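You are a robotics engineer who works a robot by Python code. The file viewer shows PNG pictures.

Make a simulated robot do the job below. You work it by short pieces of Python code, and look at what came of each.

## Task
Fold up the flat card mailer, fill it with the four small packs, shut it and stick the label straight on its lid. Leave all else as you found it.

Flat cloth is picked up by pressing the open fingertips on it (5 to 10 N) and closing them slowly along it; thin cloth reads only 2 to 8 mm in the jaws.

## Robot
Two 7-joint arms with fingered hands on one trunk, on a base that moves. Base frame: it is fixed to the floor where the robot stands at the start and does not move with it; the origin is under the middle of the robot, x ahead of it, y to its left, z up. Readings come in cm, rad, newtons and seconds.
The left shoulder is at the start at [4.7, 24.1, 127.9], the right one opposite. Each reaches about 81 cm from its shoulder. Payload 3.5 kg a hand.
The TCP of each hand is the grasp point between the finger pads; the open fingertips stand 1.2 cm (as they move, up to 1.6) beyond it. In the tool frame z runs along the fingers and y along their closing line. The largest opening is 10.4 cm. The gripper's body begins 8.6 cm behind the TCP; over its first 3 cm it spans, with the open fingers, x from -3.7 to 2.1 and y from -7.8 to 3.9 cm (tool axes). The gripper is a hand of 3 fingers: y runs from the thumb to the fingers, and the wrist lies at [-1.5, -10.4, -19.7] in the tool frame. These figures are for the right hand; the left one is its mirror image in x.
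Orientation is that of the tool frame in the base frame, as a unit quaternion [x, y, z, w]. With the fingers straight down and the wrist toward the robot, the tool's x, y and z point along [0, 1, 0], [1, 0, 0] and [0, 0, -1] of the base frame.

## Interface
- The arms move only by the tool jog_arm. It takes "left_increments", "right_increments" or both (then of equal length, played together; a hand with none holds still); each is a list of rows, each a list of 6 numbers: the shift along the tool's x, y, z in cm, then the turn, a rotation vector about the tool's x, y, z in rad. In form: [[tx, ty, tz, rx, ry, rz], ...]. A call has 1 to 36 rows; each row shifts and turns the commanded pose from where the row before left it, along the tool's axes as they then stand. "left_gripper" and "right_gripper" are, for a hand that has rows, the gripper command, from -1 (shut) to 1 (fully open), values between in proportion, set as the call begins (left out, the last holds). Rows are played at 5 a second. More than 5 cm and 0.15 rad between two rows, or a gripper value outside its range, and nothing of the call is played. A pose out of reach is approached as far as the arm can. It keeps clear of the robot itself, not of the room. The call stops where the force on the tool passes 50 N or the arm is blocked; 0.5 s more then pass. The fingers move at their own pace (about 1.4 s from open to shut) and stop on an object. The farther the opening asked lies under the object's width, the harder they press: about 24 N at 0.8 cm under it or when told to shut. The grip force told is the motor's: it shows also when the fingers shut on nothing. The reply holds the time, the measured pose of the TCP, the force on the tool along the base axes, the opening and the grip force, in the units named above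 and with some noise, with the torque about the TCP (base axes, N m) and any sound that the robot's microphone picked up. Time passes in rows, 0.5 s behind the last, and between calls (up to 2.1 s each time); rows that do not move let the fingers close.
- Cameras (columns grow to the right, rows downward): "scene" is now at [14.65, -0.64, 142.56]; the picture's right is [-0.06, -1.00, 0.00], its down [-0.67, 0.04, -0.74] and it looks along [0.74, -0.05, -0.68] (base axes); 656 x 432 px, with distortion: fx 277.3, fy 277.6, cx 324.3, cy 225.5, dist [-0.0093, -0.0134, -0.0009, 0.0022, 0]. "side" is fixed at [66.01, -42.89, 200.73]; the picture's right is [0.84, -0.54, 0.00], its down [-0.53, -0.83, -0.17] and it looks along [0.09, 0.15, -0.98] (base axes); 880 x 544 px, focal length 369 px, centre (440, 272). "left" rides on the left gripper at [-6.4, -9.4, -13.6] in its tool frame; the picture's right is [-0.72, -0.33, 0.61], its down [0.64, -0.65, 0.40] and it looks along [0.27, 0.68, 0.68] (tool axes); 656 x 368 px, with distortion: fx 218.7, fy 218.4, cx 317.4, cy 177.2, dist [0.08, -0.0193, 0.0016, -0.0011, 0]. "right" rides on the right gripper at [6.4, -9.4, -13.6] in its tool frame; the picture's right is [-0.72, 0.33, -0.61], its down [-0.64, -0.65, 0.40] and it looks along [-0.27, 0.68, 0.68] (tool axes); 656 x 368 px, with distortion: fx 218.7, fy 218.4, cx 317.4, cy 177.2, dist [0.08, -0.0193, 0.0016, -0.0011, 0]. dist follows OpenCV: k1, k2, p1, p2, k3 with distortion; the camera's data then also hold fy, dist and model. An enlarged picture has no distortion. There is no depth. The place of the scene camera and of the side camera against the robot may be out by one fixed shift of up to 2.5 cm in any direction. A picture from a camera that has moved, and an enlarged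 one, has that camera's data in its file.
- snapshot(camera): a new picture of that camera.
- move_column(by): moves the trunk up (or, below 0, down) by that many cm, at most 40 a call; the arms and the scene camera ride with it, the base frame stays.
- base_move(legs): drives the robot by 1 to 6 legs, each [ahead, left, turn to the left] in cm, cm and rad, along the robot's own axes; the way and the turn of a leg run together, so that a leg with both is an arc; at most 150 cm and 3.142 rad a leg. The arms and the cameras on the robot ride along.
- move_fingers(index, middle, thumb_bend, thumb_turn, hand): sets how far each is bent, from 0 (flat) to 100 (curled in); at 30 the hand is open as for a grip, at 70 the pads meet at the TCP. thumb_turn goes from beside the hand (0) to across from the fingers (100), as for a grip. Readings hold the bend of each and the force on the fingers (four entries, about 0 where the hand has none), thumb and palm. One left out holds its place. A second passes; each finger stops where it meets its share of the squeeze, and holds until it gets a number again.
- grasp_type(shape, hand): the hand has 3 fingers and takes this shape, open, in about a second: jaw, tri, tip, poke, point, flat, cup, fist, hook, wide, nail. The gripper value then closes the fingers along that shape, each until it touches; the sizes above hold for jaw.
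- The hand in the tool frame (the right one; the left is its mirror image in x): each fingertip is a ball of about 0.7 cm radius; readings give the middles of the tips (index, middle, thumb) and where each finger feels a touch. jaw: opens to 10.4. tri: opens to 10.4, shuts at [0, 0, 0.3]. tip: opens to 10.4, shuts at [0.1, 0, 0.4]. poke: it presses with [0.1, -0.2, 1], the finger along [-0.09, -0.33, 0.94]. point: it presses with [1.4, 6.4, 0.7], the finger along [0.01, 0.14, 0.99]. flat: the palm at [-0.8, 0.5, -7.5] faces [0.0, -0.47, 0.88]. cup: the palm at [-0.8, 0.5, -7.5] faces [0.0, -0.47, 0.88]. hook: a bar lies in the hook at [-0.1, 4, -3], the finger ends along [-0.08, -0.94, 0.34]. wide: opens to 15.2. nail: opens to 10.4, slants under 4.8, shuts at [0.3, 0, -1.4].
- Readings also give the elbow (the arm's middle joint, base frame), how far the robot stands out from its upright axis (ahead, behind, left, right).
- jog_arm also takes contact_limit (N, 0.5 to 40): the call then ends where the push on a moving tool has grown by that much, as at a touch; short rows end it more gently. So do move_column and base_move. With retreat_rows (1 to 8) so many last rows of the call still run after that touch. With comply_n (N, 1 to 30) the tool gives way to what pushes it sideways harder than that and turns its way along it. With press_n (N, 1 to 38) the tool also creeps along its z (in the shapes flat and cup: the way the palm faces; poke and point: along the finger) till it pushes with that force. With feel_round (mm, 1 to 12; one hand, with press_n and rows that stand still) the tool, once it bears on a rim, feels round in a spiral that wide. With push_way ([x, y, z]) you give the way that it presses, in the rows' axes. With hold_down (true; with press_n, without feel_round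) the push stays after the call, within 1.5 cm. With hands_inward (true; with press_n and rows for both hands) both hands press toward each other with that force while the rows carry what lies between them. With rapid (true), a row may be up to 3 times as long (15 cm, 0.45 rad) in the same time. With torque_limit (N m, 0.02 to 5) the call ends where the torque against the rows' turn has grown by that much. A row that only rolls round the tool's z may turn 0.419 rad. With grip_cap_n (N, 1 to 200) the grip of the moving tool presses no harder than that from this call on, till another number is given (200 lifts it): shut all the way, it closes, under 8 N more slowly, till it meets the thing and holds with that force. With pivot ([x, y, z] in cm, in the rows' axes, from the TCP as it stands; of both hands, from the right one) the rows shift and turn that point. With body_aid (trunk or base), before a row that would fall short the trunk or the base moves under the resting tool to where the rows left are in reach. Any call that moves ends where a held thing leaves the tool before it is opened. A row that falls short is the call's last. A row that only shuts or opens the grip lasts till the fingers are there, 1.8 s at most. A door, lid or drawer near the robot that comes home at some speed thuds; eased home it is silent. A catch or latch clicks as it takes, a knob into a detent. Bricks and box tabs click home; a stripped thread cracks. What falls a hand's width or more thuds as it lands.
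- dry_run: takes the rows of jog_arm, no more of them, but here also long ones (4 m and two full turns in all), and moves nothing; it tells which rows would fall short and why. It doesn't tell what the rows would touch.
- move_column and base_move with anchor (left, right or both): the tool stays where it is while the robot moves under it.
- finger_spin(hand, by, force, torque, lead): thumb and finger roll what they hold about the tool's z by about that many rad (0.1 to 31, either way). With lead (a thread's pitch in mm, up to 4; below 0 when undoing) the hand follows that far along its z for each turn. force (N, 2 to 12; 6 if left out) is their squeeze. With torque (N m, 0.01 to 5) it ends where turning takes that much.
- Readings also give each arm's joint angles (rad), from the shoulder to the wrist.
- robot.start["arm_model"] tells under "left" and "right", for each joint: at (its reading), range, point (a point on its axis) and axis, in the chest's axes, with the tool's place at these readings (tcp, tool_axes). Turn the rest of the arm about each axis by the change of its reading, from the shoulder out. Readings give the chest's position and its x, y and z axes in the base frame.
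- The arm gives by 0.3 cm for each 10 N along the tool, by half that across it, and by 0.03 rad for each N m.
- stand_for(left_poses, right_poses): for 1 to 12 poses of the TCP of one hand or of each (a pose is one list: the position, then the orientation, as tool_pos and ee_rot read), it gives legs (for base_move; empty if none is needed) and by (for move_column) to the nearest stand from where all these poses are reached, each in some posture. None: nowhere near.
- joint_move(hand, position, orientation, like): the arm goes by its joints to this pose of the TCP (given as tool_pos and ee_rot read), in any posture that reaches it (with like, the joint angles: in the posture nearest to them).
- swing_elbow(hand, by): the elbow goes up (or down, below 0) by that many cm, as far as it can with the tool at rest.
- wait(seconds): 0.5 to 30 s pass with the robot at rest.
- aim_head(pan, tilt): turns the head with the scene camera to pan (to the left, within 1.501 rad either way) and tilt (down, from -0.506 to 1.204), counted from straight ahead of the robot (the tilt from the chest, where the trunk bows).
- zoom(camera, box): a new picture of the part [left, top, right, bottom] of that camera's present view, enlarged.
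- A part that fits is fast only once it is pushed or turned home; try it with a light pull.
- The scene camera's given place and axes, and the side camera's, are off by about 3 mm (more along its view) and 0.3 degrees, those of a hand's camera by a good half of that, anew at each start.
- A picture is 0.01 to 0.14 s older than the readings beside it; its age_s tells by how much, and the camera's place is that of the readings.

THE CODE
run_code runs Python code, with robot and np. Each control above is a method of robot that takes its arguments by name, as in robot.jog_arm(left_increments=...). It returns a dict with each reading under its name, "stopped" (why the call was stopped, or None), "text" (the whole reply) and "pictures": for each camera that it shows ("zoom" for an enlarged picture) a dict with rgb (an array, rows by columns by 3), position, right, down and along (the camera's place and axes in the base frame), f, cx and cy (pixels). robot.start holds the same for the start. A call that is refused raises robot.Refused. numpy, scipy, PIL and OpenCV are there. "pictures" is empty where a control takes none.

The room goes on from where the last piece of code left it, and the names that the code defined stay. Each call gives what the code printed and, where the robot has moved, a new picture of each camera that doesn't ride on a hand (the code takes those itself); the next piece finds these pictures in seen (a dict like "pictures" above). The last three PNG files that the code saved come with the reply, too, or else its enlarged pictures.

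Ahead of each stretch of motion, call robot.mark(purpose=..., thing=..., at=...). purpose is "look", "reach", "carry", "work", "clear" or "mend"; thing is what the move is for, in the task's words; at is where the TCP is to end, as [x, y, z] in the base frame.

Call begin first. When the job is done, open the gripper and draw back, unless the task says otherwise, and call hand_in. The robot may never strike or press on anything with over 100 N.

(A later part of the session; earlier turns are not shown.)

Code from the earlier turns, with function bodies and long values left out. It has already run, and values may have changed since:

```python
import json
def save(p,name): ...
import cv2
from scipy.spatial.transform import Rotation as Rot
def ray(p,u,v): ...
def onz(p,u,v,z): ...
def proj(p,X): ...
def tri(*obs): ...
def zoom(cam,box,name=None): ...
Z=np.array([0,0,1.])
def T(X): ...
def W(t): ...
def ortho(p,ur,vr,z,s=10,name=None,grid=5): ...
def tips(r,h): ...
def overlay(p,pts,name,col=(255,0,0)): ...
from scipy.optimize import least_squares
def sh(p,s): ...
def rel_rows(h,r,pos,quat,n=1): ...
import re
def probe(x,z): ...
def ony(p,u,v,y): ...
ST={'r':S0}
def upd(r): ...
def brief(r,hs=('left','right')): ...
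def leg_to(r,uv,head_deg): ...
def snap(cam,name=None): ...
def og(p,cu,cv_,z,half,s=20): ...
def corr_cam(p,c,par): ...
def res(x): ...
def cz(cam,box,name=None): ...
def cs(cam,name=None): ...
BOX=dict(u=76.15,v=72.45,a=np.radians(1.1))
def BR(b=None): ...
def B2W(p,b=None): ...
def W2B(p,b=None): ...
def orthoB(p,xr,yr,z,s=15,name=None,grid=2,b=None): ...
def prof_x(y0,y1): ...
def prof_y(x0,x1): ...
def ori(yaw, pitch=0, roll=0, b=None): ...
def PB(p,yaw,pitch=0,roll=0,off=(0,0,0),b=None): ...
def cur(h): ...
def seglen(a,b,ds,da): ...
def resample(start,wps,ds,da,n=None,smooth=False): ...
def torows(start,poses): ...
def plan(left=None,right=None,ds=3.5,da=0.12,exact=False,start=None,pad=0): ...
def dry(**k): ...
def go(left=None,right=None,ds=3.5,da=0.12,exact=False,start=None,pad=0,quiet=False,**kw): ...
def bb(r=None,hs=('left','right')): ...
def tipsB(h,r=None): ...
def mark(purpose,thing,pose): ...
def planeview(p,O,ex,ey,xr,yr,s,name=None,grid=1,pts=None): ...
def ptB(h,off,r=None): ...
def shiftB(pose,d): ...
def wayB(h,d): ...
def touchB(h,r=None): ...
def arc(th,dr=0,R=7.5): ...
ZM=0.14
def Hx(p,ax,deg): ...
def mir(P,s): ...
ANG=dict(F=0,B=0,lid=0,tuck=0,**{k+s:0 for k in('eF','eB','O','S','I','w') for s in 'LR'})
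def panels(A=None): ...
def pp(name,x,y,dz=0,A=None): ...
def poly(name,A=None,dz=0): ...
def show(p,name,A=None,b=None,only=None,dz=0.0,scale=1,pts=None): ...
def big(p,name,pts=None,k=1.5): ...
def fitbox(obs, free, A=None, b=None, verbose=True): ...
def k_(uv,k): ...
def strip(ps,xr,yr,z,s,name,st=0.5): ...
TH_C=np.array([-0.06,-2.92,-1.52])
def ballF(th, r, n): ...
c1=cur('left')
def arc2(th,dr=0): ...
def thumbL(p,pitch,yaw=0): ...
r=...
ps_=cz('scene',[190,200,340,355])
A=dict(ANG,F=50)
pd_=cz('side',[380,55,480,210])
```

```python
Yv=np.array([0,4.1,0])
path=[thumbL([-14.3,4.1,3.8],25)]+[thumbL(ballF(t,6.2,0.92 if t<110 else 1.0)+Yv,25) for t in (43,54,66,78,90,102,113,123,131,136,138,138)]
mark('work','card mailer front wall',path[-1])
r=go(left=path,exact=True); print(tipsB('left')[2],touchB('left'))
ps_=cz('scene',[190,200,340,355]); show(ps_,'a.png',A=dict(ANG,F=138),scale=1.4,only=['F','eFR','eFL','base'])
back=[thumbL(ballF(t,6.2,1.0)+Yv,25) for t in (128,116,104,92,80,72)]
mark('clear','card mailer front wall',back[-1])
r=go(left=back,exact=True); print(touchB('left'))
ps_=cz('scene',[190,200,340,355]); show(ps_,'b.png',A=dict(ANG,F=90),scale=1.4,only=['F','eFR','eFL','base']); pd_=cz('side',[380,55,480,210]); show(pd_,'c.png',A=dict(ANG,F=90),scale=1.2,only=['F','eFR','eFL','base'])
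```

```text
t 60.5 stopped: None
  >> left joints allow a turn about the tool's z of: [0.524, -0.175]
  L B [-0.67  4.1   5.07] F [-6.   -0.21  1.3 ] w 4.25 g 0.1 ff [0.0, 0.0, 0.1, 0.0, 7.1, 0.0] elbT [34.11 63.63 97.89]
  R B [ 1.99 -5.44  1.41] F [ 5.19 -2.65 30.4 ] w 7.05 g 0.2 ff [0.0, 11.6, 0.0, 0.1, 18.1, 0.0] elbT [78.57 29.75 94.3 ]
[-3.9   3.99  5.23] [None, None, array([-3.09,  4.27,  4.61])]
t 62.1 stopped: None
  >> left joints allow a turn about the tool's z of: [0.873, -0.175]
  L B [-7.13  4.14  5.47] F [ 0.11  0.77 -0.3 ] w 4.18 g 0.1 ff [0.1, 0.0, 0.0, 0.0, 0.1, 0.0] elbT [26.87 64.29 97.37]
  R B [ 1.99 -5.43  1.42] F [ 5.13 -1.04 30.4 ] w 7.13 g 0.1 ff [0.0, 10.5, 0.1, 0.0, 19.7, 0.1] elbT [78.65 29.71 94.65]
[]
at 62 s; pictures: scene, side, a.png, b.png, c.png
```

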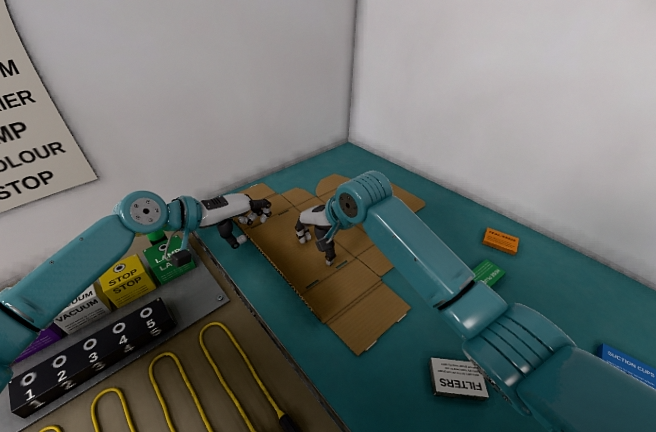

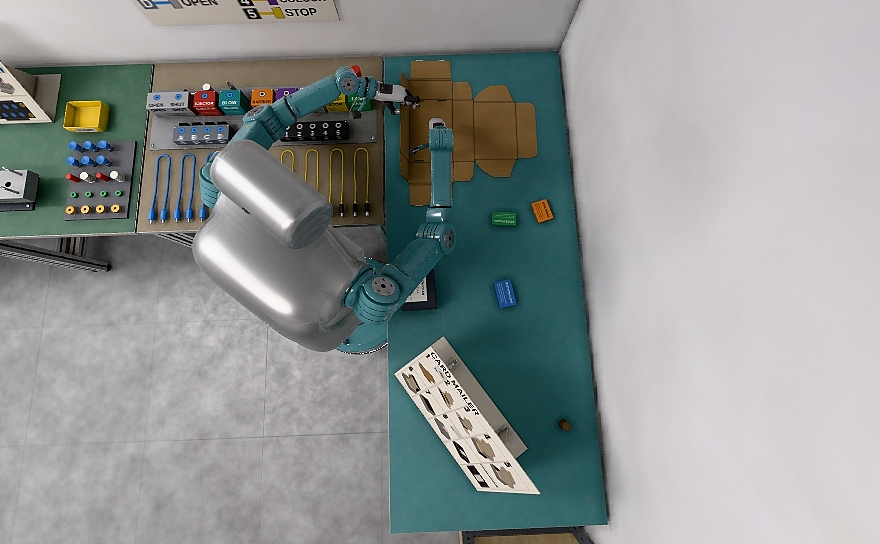

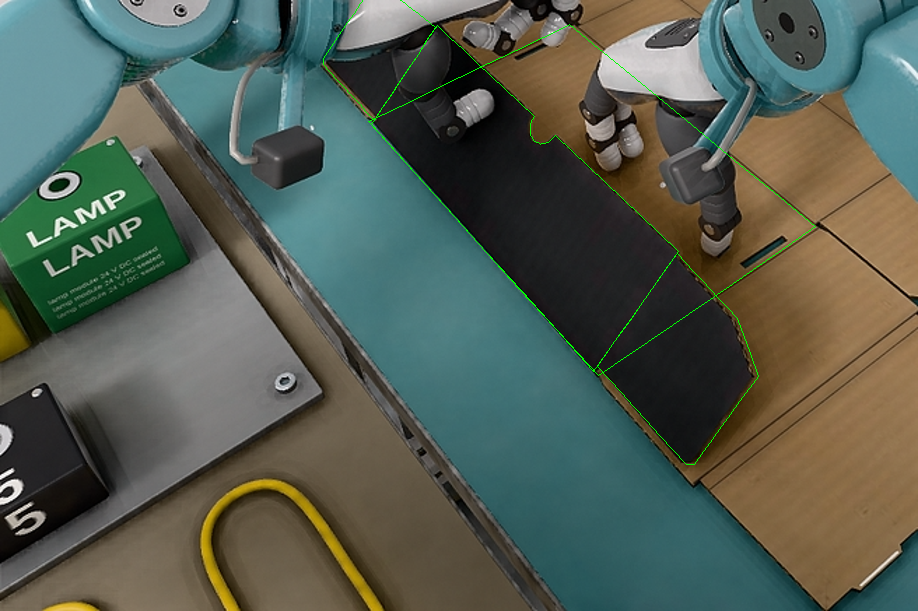

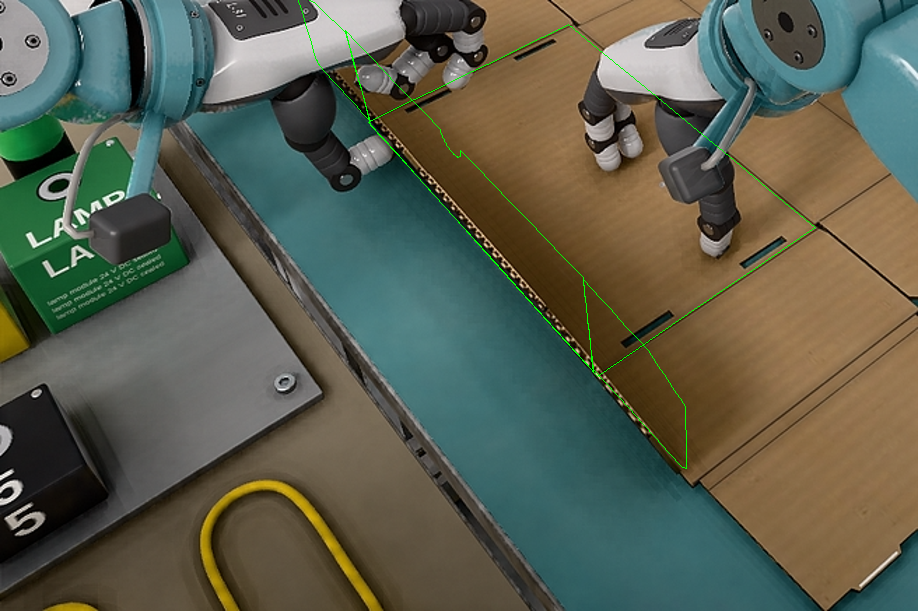

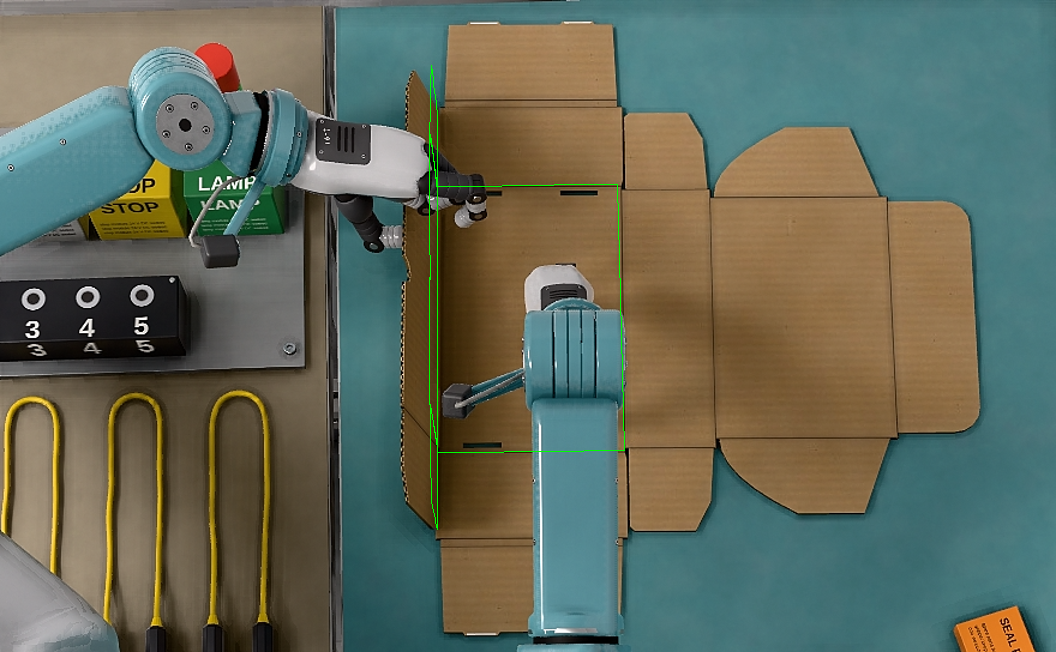

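```python
path=[thumbL(ballF(t,6.2 if t<140 else 6.2-0.01*(t-140),0.92 if t<110 else 1.0)+Yv,25) for t in (80,90,100,110,120,130,140,148,155,161,166,168)]
mark('work','card mailer front wall',path[-1])
r=go(left=path,exact=True,contact_limit=14); print(tipsB('left')[2],touchB('left'))
ps_=cz('scene',[190,200,340,355]); show(ps_,'a.png',A=dict(ANG,F=165),scale=1.4,only=['F','eFR','eFL','base'])
```

```text
t 66.3 stopped: stopped in row 9 (left hand): the force on the tool changed by as much as was asked; the commanded pose now lies on the row's line, as far along as the tool got
  >> left joints allow a turn about the tool's z of: [0.349, -0.175]
  >> stopped in row 9 (left hand): the force on the tool changed by as much as was asked; the commanded pose now lies on the row's line, as far along as the tool got
  L B [-0.11  4.21  4.67] F [-7.49 -0.08  2.6 ] w 4.25 g 0.1 ff [0.1, 0.1, 0.0, 0.0, 10.9, 0.0] elbT [34.66 63.15 98.31]
  R B [ 1.91 -5.27  1.57] F [ 5.72 -1.61 29.9 ] w 7.19 g 0.1 ff [0.0, 11.6, 0.0, 0.0, 18.2, 0.0] elbT [78.37 29.42 94.43]
[-3.35  4.13  4.83] [None, None, array([-2.54,  4.45,  4.25])]
at 66 s; pictures: scene, side, a.png
```

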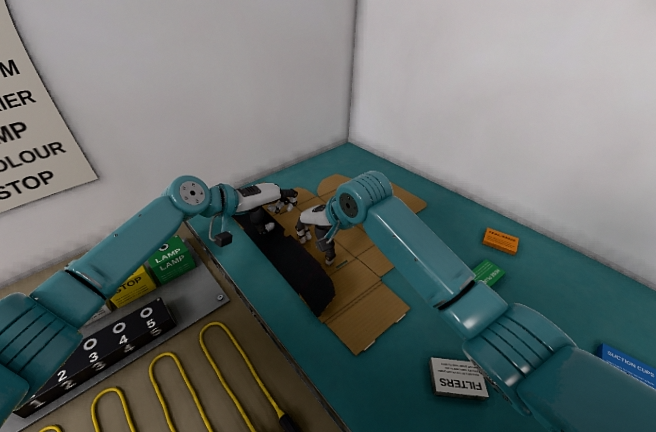

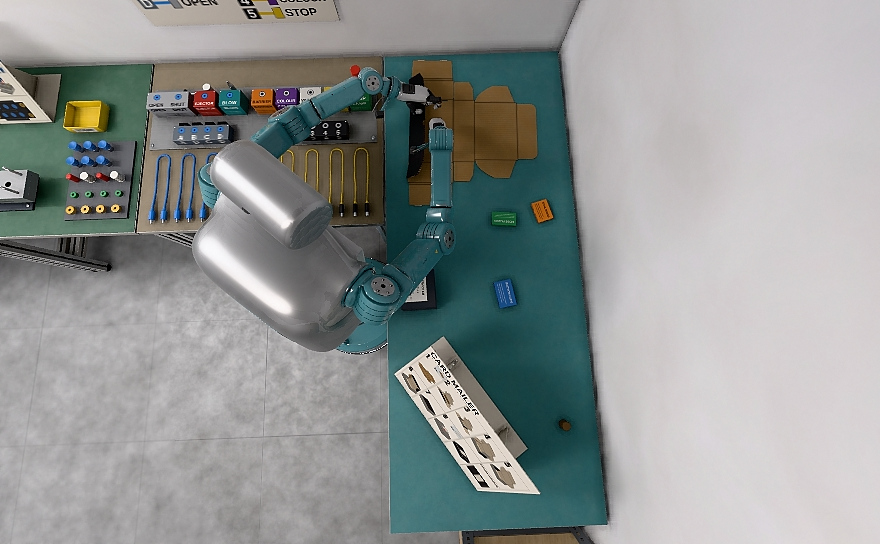

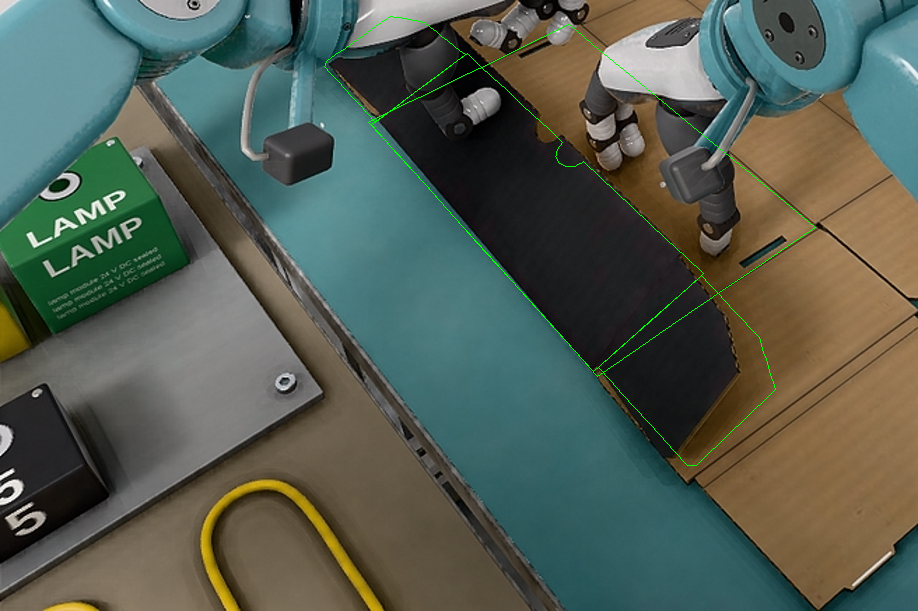

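```python
back=[thumbL(ballF(t,6.2,1.0)+Yv,p) for t,p in ((134,25),(122,24),(110,22),(98,19),(86,16),(76,13),(66,10))]
mark('clear','card mailer front wall',back[-1])
r=go(left=back,exact=True); print(touchB('left'))
ps_=cz('scene',[190,200,340,355]); show(ps_,'b.png',A=dict(ANG,F=75),scale=1.4,only=['F','eFR','eFL','base']); pd_=cz('side',[380,55,480,210]); show(pd_,'c.png',A=dict(ANG,F=75),scale=1.2,only=['F','eFR','eFL','base'])
pr_=cz('right',[0,0,400,330]); show(pr_,'a.png',A=dict(ANG,F=75),scale=1.4,only=['F','eFR','eFL','base'])
```

```text
t 68.2 stopped: None
  >> left joints allow a turn about the tool's z of: [0.698, -2.618]
  L B [-7.61  4.01  4.36] F [-0.37 -0.35  0.2 ] w 4.2 g 0.1 ff [0.0, 0.1, 0.0, 0.0, 0.1, 0.1] elbT [ 30.2   65.37 100.19]
  R B [ 1.92 -5.23  1.53] F [ 6.07 -1.04 28.5 ] w 7.09 g 0.1 ff [0.0, 9.9, 0.0, 0.0, 19.8, 0.0] elbT [78.3  29.64 94.54]
[]
at 68 s; pictures: scene, side, b.png, c.png, a.png
```

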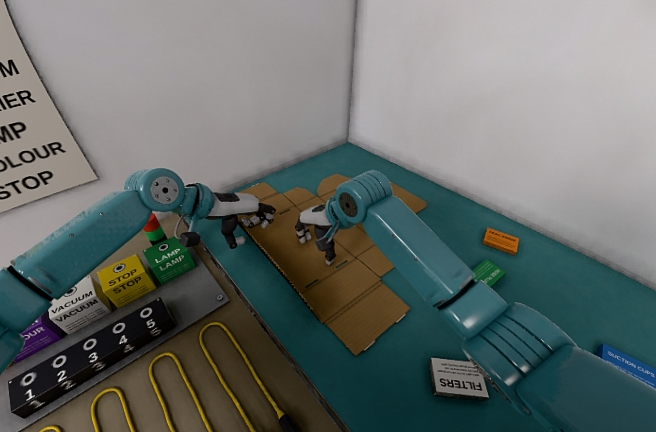

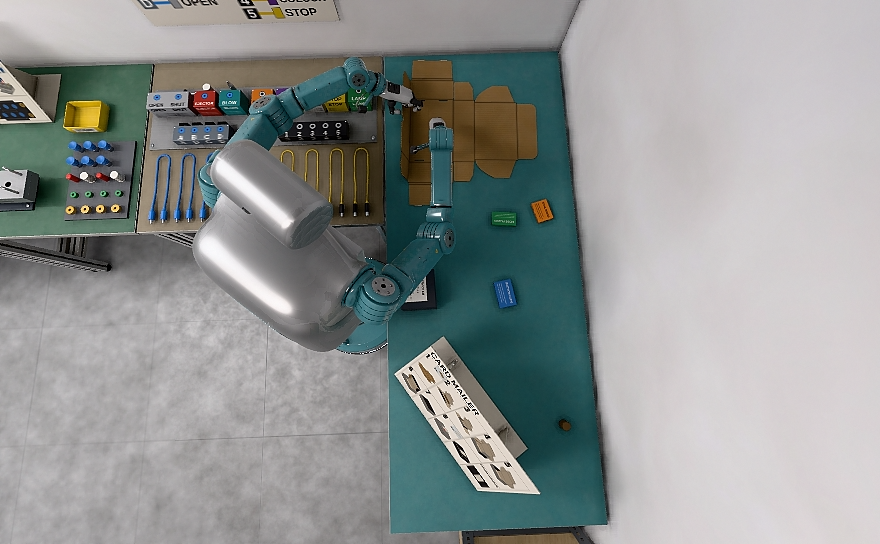

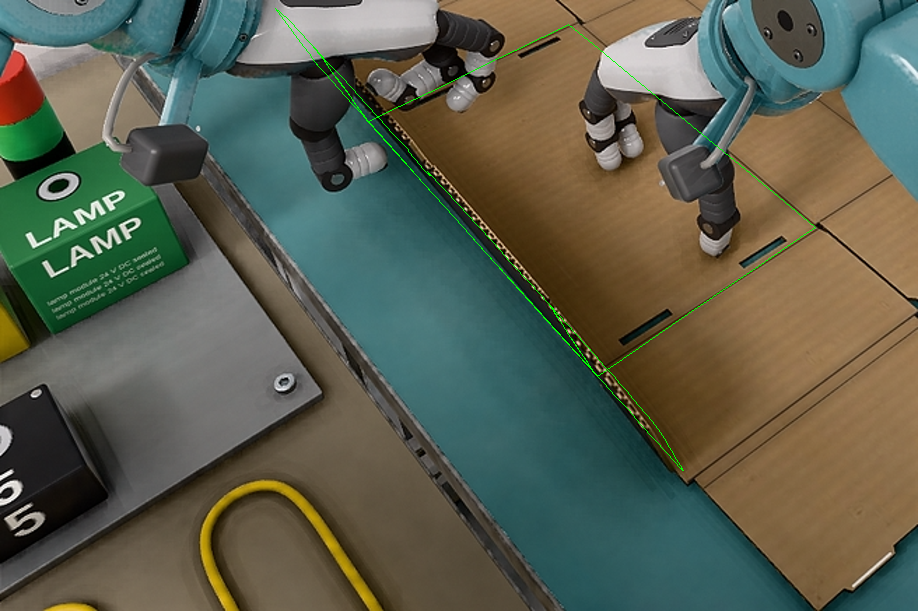

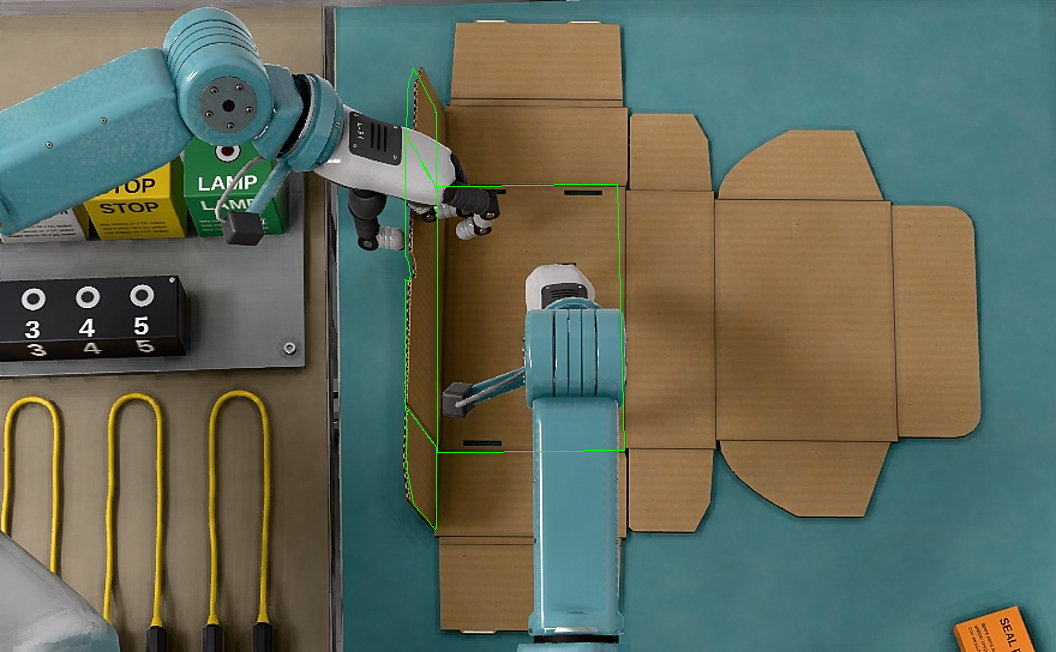

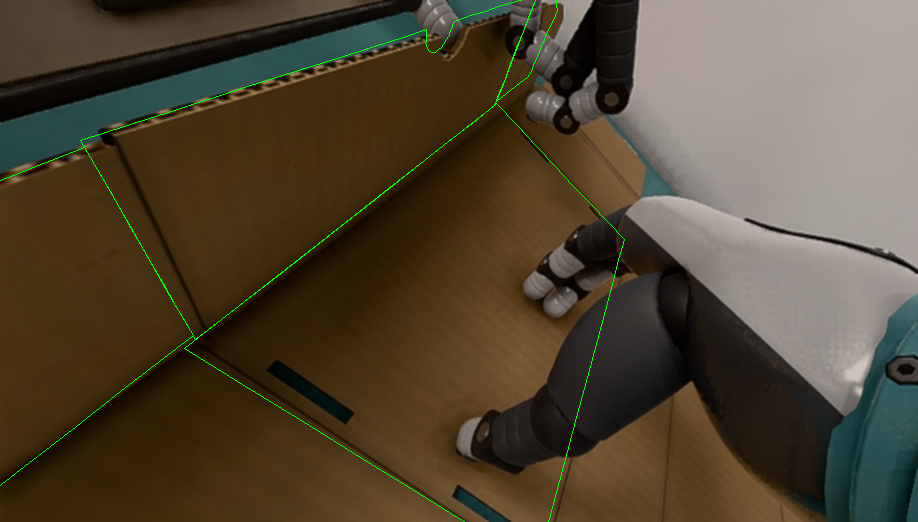

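```python
def edgefit(pics,edges,free,A=None,b=None,rng=0.7,it=3,dz=0.13,verbose=True):
    # edges: list of (panel,(x0,y0),(x1,y1)); card side is to be told by colour contrast only
    A=dict(A or ANG); b=dict(b or BOX)
    def setx(x):
        for k,v in zip(free,x):
            if k in('u','v'): b[k]=v
            elif k=='a': b[k]=np.radians(v)
            else: A[k]=v
    def pts():
        Pn=panels(A); o=[];tn=[]
        for n,a,c in edges:
            m=max(3,int(np.hypot(c[0]-a[0],c[1]-a[1])*1.5)); L=np.linspace(a,c,m+2)[1:-1]
            H=np.c_[L,np.full(m,ZM+dz),np.ones(m)]@Pn[n][0].T; o.append(H[:,:3]); t=H[-1,:3]-H[0,:3]; tn.append(np.tile(t/np.linalg.norm(t),(m,1)))
        return B2W(np.vstack(o),b),BR(b).apply(np.vstack(tn))
    x=np.array([np.degrees(b[k]) if k=='a' else b[k] if k in('u','v') else A[k] for k in free],float)
    for _ in range(it):
        setx(x); X,Tn=pts(); tg=[]
        for p in pics:
            im=np.asarray(p['rgb']).astype(np.float32); g=cv2.GaussianBlur((im[...,0]-im[...,1])/(im[...,0]+im[...,1]+20),(0,0),1.0)
            q=proj(p,X); t=proj(p,X+0.1*Tn)-q; t/=np.linalg.norm(t,axis=1)[:,None]; nr=np.c_[-t[:,1],t[:,0]]; sc=p['f']/((X-p['position'])@p['along'])
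            s=np.linspace(-rng,rng,41); Q=(q[:,None]+s[None,:,None]*sc[:,None,None]*nr[:,None]).astype(np.float32)
            v=cv2.remap(g,Q[...,0],Q[...,1],cv2.INTER_LINEAR,borderValue=float('nan')); d=np.abs(v[:,2:]-v[:,:-2]); d=np.nan_to_num(d); k=d.argmax(1)+1
            ok=(np.abs(v[:,0]-v[:,-1])>0.2)&(k>1)&(k<39)&(np.maximum(v[:,0],v[:,-1])>0.06)&(np.minimum(v[:,0],v[:,-1])<-0.1)
            tg.append((Q[np.arange(len(k)),k],nr,sc,ok))
        def res(x):
            setx(x); X,_=pts(); return np.concatenate([(((proj(p,X)-t)*nr).sum(1)/sc)[ok] for p,(t,nr,sc,ok) in zip(pics,tg)])
        f=least_squares(res,x,loss='cauchy',f_scale=0.08); x=f.x; rng=max(0.35,rng*0.6)
    setx(x)
    if verbose: print({k:round(float(v),2) for k,v in zip(free,x)},'n',len(f.fun),'med',np.median(np.abs(f.fun)).round(3))
    return A,b
def E_side(n): s=1 if n=='L' else -1; return [('I'+n,(-7.45,s*20.3),(-7.1,s*27.6)),('I'+n,(7.45,s*20.3),(7.1,s*27.6)),('I'+n,(-2.4,s*27.6),(2.4,s*27.6))]
E_lid=[('tuck',(37.05,-8),(37.05,8)),('tuck',(30.5,10.5),(35,10.5)),('tuck',(30.5,-10.5),(35,-10.5)),('wL',(21.8,17.6),(27.15,17.6)),('wR',(21.8,-17.6),(27.15,-17.6)),('eBL',(8.3,19.05),(13.4,19.05)),('eBR',(8.3,-19.05),(13.4,-19.05))]
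ANG['F']=75
_,b=edgefit([pd_],E_side('L')+E_side('R')+E_lid,['u','v','a'],rng=1.2); BOX.update(b)
def shoulder(h,r=None):
    r=r or ST['r']; return np.array(r['chest position'])+np.array(r['chest axes']).T@np.array([2,24.05 if h=='left' else -24.05,0])
def wrist(h,pose): return pose[0]+pose[1].apply([1.5 if h=='left' else -1.5,-10.4,-19.7])
def swivel(h,r=None):
    r=r or ST['r']; S=shoulder(h,r); Wp=wrist(h,(np.array(r[h+'_tool_pos']),Rot.from_quat(r[h+'_ee_rot']))); n=(Wp-S)/np.linalg.norm(Wp-S); d=-Z+n*n[2]; d/=np.linalg.norm(d); o=np.cross(n,d)*(1 if h=='left' else -1)
    e=np.array(r[h+'_elbow'])-S; return np.degrees(np.arctan2(e@o,e@d))
def elbow(h,pose,sw):
    S=shoulder(h); Wp=wrist(h,pose); D=np.linalg.norm(Wp-S); n=(Wp-S)/D; a=(30.3**2-28**2+D*D)/(2*D); rr=np.sqrt(max(30.3**2-a*a,0)); d=-Z+n*n[2]; d/=np.linalg.norm(d); o=np.cross(n,d)*(1 if h=='left' else -1)
    return T(S+a*n+rr*(np.cos(np.radians(sw))*d+np.sin(np.radians(sw))*o)),round(D,1)
print(T(shoulder('left')),T(shoulder('right')),swivel('left'),swivel('right'))
FT=np.array([0.2,10.6,-2.0])
for sw in (10,30,45,60,75): print(sw,elbow('right',PB([19.5,-19,1.2],90,0,off=FT),sw),elbow('right',PB([-9.5,-17.5,2],90,0,off=FT),sw),elbow('right',PB([-3,-29,1.2],90,0,off=FT),sw))
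```

```text
{'u': 76.53, 'v': 72.62, 'a': -0.63} n 106 med 0.025
[ 25.57  37.86 112.79] [ 64.56   9.7  112.78] 60.86084382578768 29.3171572259224
10 (array([78.79, 15.32, 86.62]), np.float64(42.2)) (array([69.36, 11.81, 82.93]), np.float64(28.0)) (array([64.22,  1.67, 83.56]), np.float64(21.5))
30 (array([83.17, 10.38, 88.88]), np.float64(42.2)) (array([77.79, 11.95, 85.61]), np.float64(28.0)) (array([72.42, -2.11, 86.  ]), np.float64(21.5))
45 (array([86.41,  7.56, 91.9 ]), np.float64(42.2)) (array([83.29, 13.02, 89.19]), np.float64(28.0)) (array([78.52, -3.37, 89.28]), np.float64(21.5))
60 (array([89.36,  5.71, 95.83]), np.float64(42.2)) (array([87.66, 14.84, 93.86]), np.float64(28.0)) (array([84.11, -3.17, 93.54]), np.float64(21.5))
75 (array([ 91.81,   4.97, 100.4 ]), np.float64(42.2)) (array([90.61, 17.29, 99.29]), np.float64(28.0)) (array([88.81, -1.53, 98.5 ]), np.float64(21.5))
at 68 s; pictures: none, as the robot has not moved
```

```python
pin=PB(pp('F',-7.65-5.6,3.6),0,12)
mark('reach','card mailer front wall',pin)
r=upd(robot.grasp_type(shape='jaw',hand='left')); bb(hs=['left'])
r=go(left=[pin],ds=1.0,left_gripper=-0.5)
r=upd(robot.jog_arm(left_increments=[[0]*6],left_gripper=-1,grip_cap_n=15)); bb(); print(tipsB('left'),touchB('left'))
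ps_=cz('scene',[190,180,340,335]); show(ps_,'b.png',scale=1.4,only=['F','eFR','eFL','base'])
```

```text
t 69.1 stopped: None
  L B [-7.97  3.88  4.34] F [-0.17 -0.47  0.6 ] w 9.79 g 0.0 ff [0.0, 0.0, 0.0, 0.1, 0.0, 0.1] elbT [ 30.09  65.19 100.14]
t 70.0 stopped: None
  >> left joints allow a turn about the tool's z of: [0.873, -2.793]
  L B [-9.24  3.66  5.4 ] F [ 0.48  1.27 -0.2 ] w 5.1 g 0.0 ff [0.1, 0.0, 0.0, 0.0, 0.0, 0.0] elbT [ 28.23  65.43 100.  ]
  R B [ 1.69 -5.22  1.48] F [ 4.83  0.67 29.7 ] w 7.02 g 0.0 ff [0.0, 10.4, 0.1, 0.0, 19.5, 0.0] elbT [78.31 29.76 94.4 ]
t 71.8 stopped: None
  >> left joints allow a turn about the tool's z of: [0.873, -2.793]
  L B [-9.22  3.66  5.44] F [-0.33  0.5  -0.4 ] w 0.0 g 14.9 ff [7.2, 0.7, 0.0, 0.1, 8.2, 0.0] elbT [28.56 65.47 99.91]
  R B [ 1.75 -5.22  1.53] F [ 4.88 -1.57 31.4 ] w 7.21 g 0.1 ff [0.1, 12.4, 0.1, 0.1, 18.3, 0.1] elbT [78.55 29.71 94.29]
[[ -8.8    3.02   5.19]
 [ -8.49   4.74   5.31]
 [-10.04   3.68   4.9 ]] [array([-9.09,  3.  ,  4.89]), array([-9.13,  4.74,  5.03]), array([-9.52,  3.66,  5.03])]
at 72 s; pictures: scene, side, b.png
```

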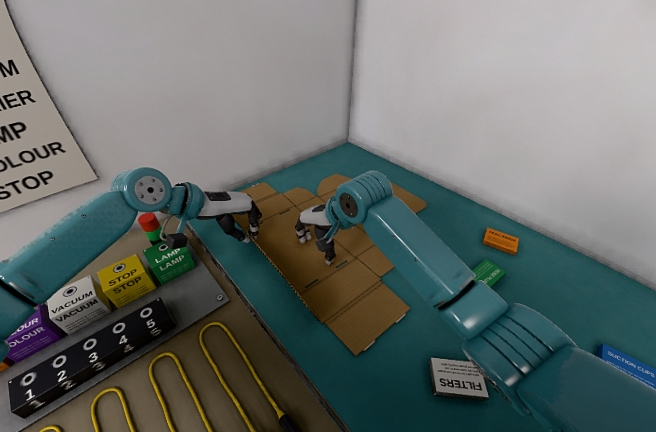

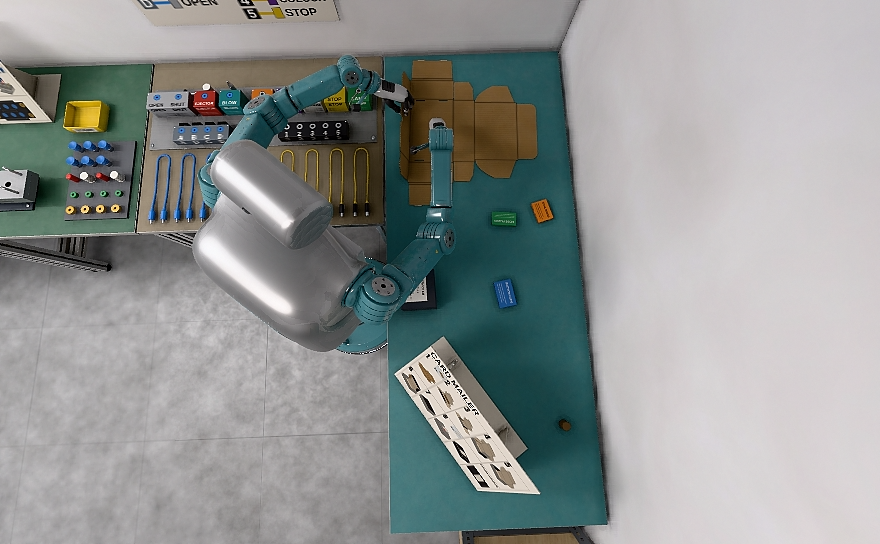

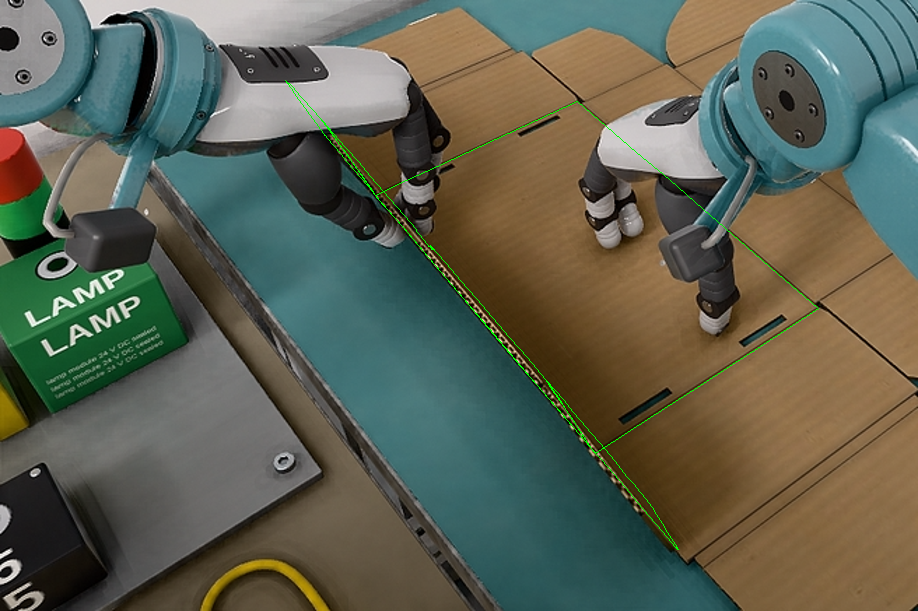

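```python
hov=PB([19.5,-22,5],90,0,off=FT)
mark('reach','card mailer lid',hov)
r=upd(robot.swing_elbow(hand='right',by=7)); bb(hs=['right']); print(swivel('right'))
up=shiftB(cur('right'),[0.3,-0.5,3.5])
dry(right=[up,hov])
r=go(right=[up,hov],right_gripper=1,ds=3); print(swivel('right'),tipsB('right'))
r=upd(robot.grasp_type(shape='flat',hand='right')); bb(); print(r['right_fingertips'],r['right_bend'],tipsB('right'))
```

```text
t 73.2 stopped: None
  R B [ 1.73 -5.29  1.41] F [ 4.85 -1.35 30.3 ] w 7.07 g 0.0 ff [0.0, 10.6, 0.0, 0.0, 19.9, 0.0] elbT [ 84.71  29.24 101.2 ]
67.06837803631821
11 rows: every row is in reach
right fingertips at the last pose, as now bent (base frame): [[103.7, -14.8, 80.8], [105.2, -15.6, 80.7], [99.4, -22.3, 80.9]]
t 76.3 stopped: None
  >> right joints allow a turn about the tool's z of: [2.793, -2.967]
  L B [-9.15  3.86  5.51] F [-0.7  -0.58  1.6 ] w 0.0 g 15.3 ff [12.7, 2.4, 0.0, 0.1, 14.5, 0.0] elbT [ 28.33  65.53 100.03]
  R B [ 19.55 -33.07   1.21] F [-0.11  0.89 -0.4 ] w 9.99 g 0.1 ff [0.0, 0.0, 0.0, 0.0, 0.0, 0.1] elbT [ 92.87   1.65 105.72]
88.10508474564614 [[ 18.92 -27.15   0.87]
 [ 20.66 -27.1    0.79]
 [ 19.55 -39.03   1.02]]
t 77.2 stopped: None
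  L B [-9.15  3.86  5.51] F [ 0.05 -0.8   2.2 ] w 0.0 g 15.3 ff [12.6, 2.4, 0.0, 0.1, 14.5, 0.0] elbT [ 28.21  65.51 100.19]
  R B [ 19.53 -33.04   1.2 ] F [0.14 0.33 0.  ] w 0.02 g 0.1 ff [0.1, 0.0, 0.0, 0.1, 0.1, 0.1] elbT [ 93.1    1.7  105.93]
[[1.17, 9.14, -1.96], [-1.07, 10.31, -1.62], [4.58, 5.26, -4.55]] [3.0, 2.0, 33.0, 18.0] [[ 18.35 -23.89   3.14]
 [ 20.58 -22.72   2.78]
 [ 14.95 -27.77   5.75]]
at 77 s; pictures: scene, side
```

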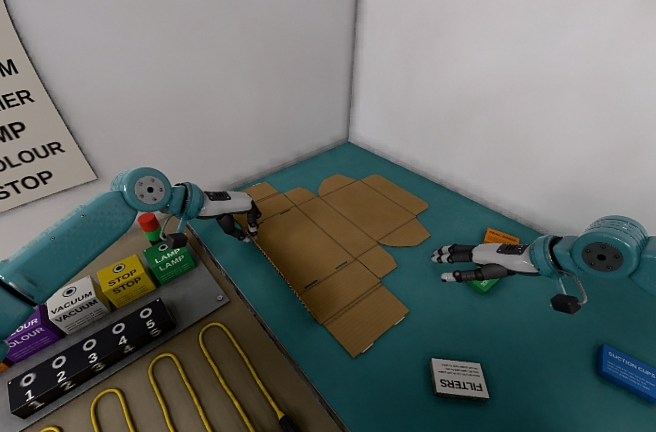

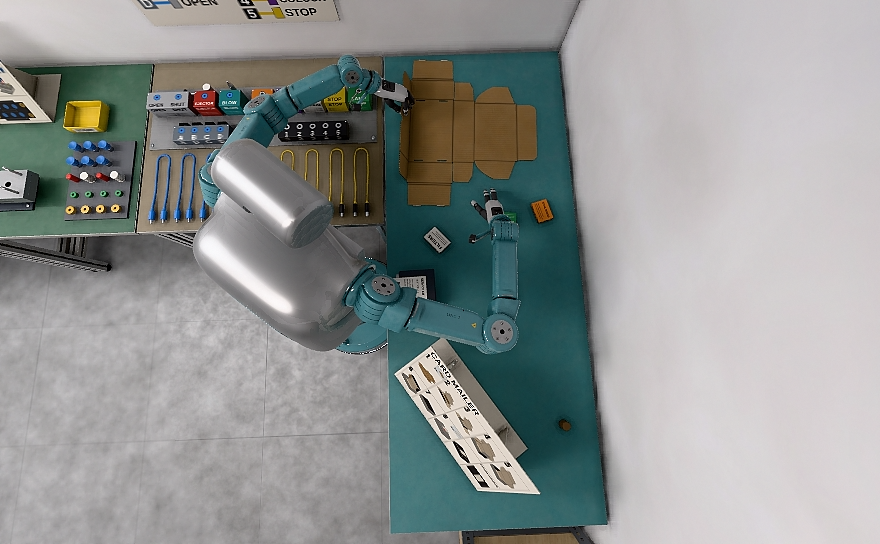

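```python
def cmd(h):
    t=robot.dry_run(**{h+'_increments':[[0]*6]})['text']
    m=re.search(h+r' fingertips at the last pose.*?: (\[\[.*?\]\])',t); D=np.array(json.loads(m.group(1)))
    p,R=cur(h); return (p+(D-tips(ST['r'],h)).mean(0),R)
for h in('left','right'): print(h,BR().inv().apply(cmd(h)[0]-cur(h)[0]))
_plan=plan
def plan(left=None,right=None,ds=3.5,da=0.12,exact=False,start=None,pad=0):
    start=dict(start or {})
    for h,x in(('left',left),('right',right)):
        if x is not None and h not in start: start[h]=cmd(h)
    return _plan(left,right,ds,da,exact,start,pad)
pa=cz('side',[375,190,575,330],'a.png'); pb=cz('side',[380,270,540,380],'b.png')
pc=cz('scene',[410,200,600,330]); overlay(pc,tips(ST['r'],'right'),'c.png')
```

```text
left [-0.13 -0.2  -0.05]
right [ 0.08  0.2  -0.12]
at 77 s; pictures: scene, side, a.png, b.png, c.png
```

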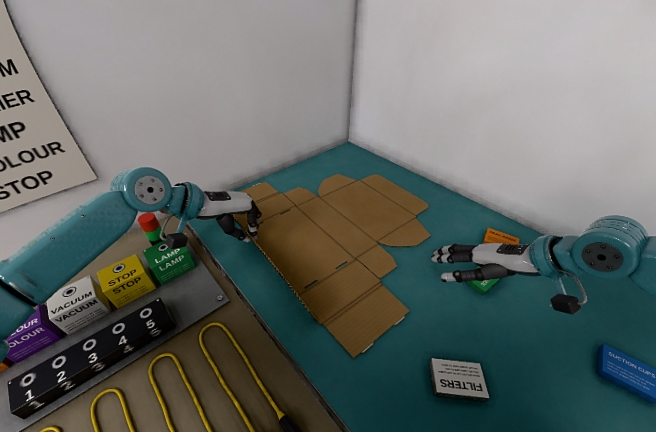

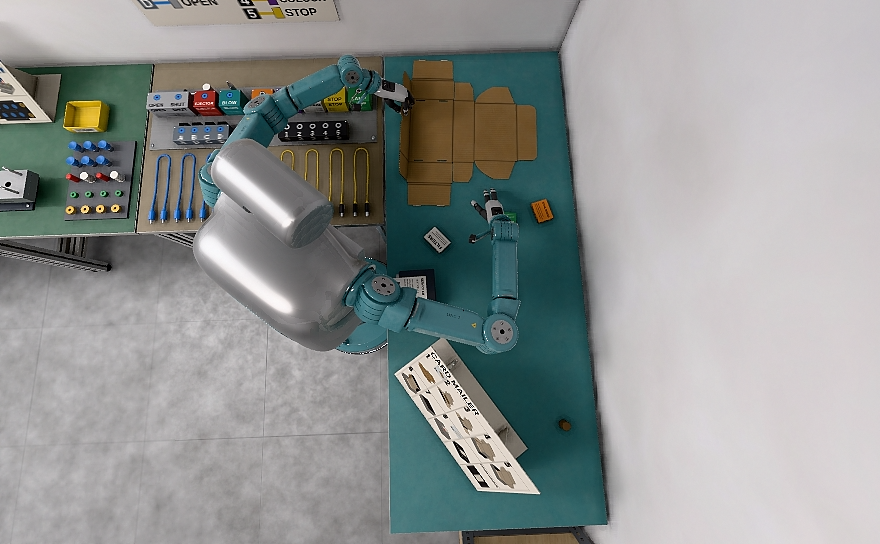

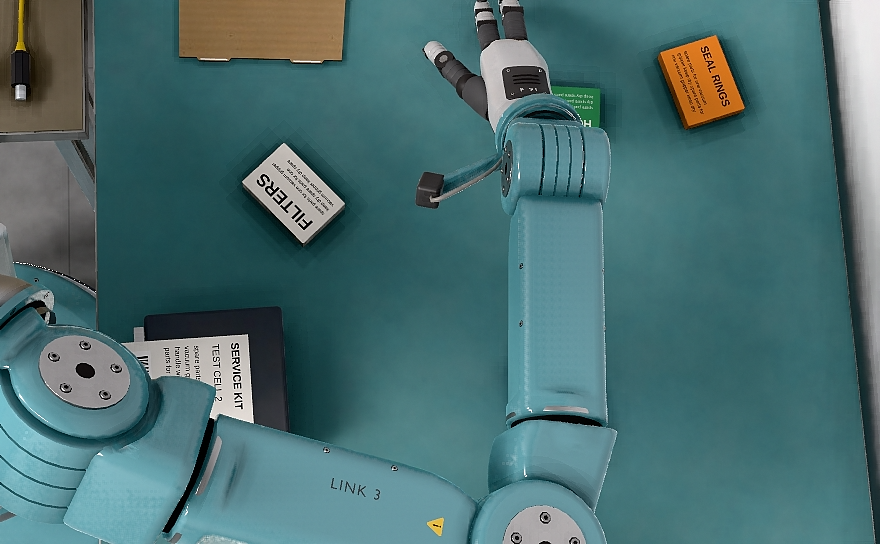

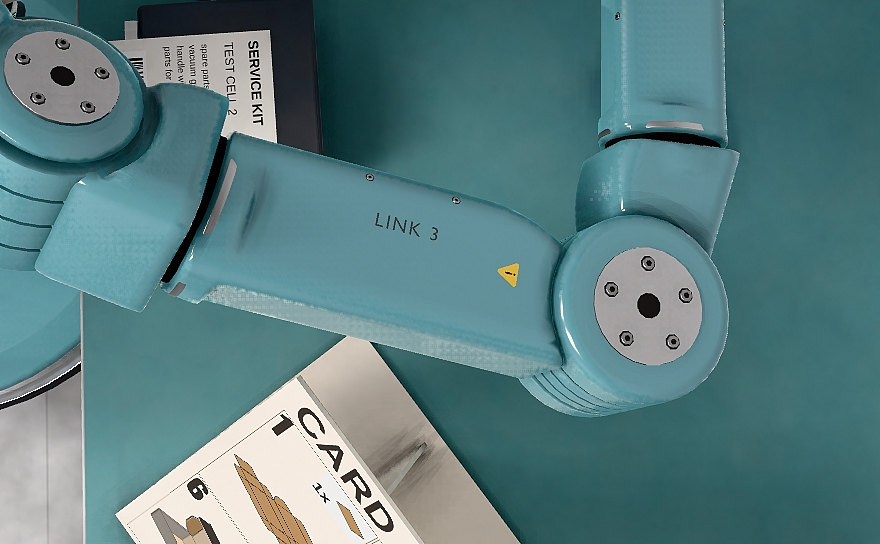

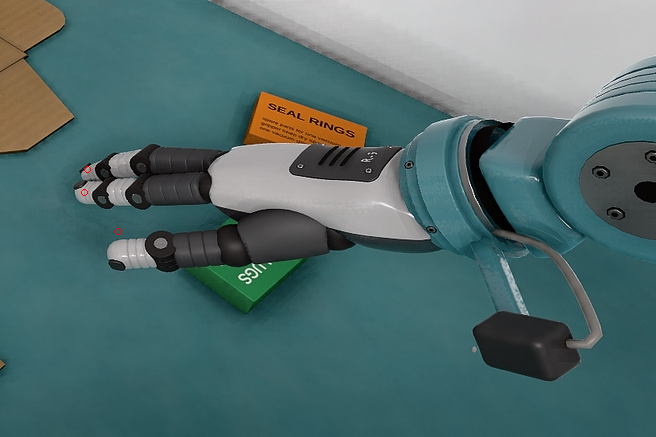

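```python
pd_=cz('side',[380,55,545,215])
_,b=edgefit([pd_],E_side('L')+E_side('R')+E_lid,['u','v','a'],rng=1.5); BOX.update(b)
PL0=cur('left'); print(W2B(PL0[0]))
def tiltpose(pose,deg,X=37.05):
    R=Rot.from_rotvec(BR().apply([0,1,0])*np.radians(deg)); O=B2W([X,0,0]); return (O+R.apply(pose[0]-O),R*pose[1])
print(W2B(tiltpose(PL0,11)[0]))
IT=np.array([1.17,9.14,-1.96])
def idx(p,yaw=90,pitch=0,roll=0): return PB(p,yaw,pitch,roll,off=IT)
mark('work','card mailer',tiltpose(PL0,11))
r=go(left=[tiltpose(PL0,t) for t in (2,5,8,11)],right=[idx([19.3,-20.6,1.6])],ds=1.3); print(r['right_fingertips'],tipsB('right'))
pa=cz('right',[100,0,500,260],'a.png'); pb=cz('scene',[330,160,500,300],'b.png')
```

```text
{'u': 76.45, 'v': 72.56, 'a': -1.48} n 120 med 0.028
[-9.13  3.79  5.51]
[-7.23  3.79 14.22]
t 79.6 stopped: None
  >> left joints allow a turn about the tool's z of: [0.524, -2.269]
  >> right joints allow a turn about the tool's z of: [2.967, -2.793]
  L B [-7.15  3.86 14.21] F [-0.34  0.5  -0.8 ] w 0.0 g 14.8 ff [11.4, 3.0, 0.1, 0.0, 14.2, 0.1] elbT [ 34.17  66.68 106.57]
  R B [ 20.52 -29.96  -0.26] F [ 0.23 -0.33  0.8 ] w 0.02 g 0.1 ff [0.1, 0.1, 0.0, 0.1, 0.0, 0.1] elbT [ 93.02   4.36 103.68]
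[[1.14, 9.23, -2.07], [-1.07, 10.6, -1.87], [4.13, 5.73, -4.68]] [[ 19.41 -20.72   1.78]
 [ 21.62 -19.35   1.57]
 [ 16.42 -24.2    4.42]]
at 80 s; pictures: scene, side, a.png, b.png
```

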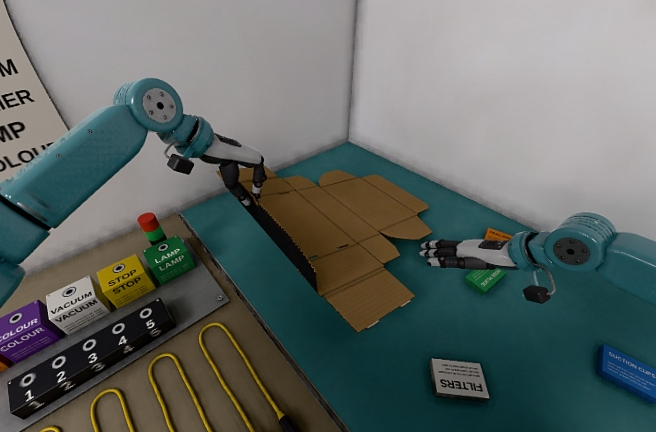

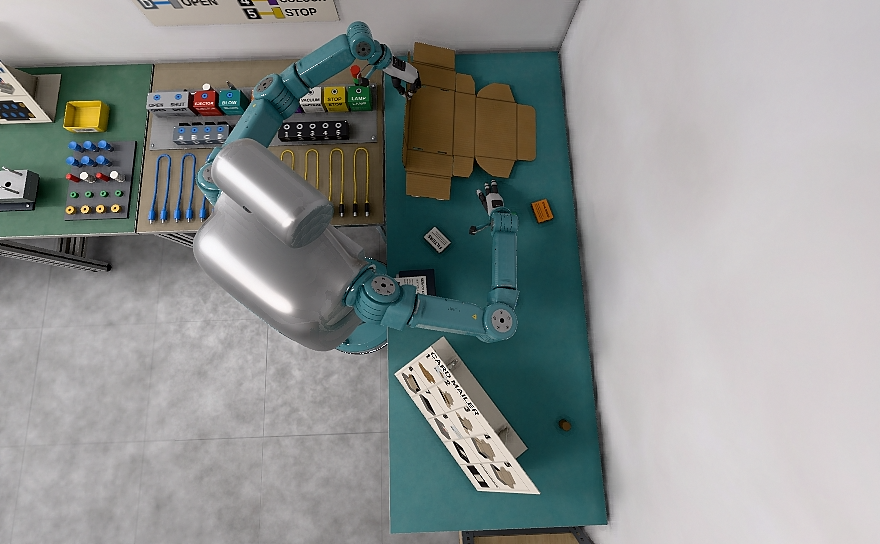

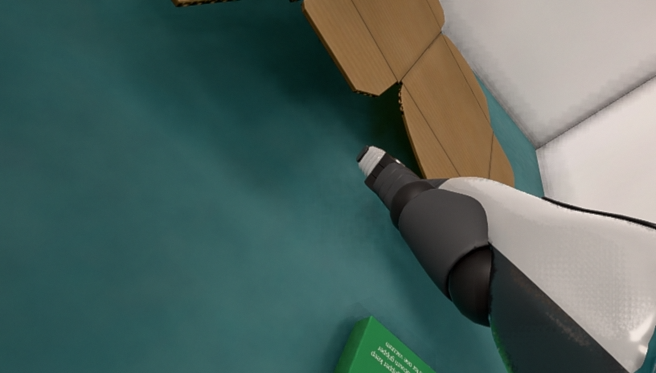

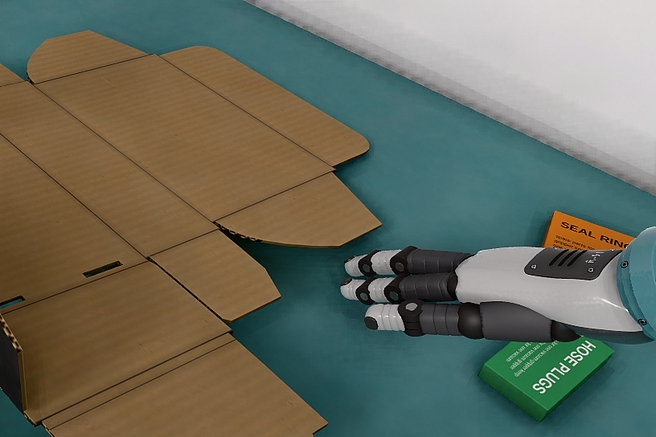

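```python
pd_=cz('side',[430,140,540,208],'a.png')
```

```text
at 80 s; pictures: a.png
```

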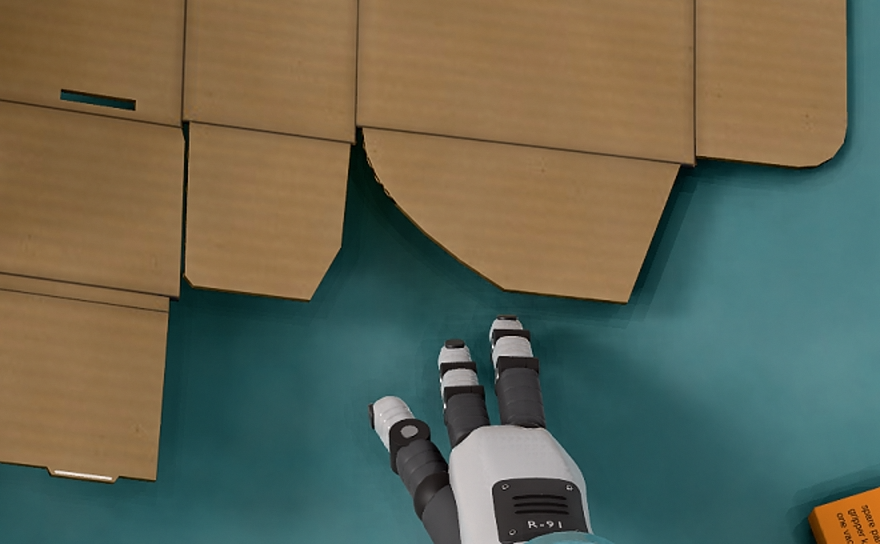

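```python
for n,a,c in [('wing 21.8',(341,245),(503,288)),('wing 27.15',(382,223),(627,301)),('ear',(280,295),(341,246)),('ear2',(232,321),(188,284)),('lid corner',(335,170),(694,163))]:
    X,e=tri((pb,*a),(pd_,*c)); print(n,W2B(X),np.array(e))
```

```text
wing 21.8 [ 21.36 -17.85   2.9 ] [0.03 0.03]
wing 27.15 [ 26.75 -17.78   1.85] [0.01 0.01]
ear [ 14.51 -17.26   2.93] [1.04 1.04]
ear2 [  8.07 -19.16   5.41] [0.05 0.05]
lid corner [ 29.81 -11.14   1.15] [0.04 0.04]
at 80 s; pictures: none, as the robot has not moved
```

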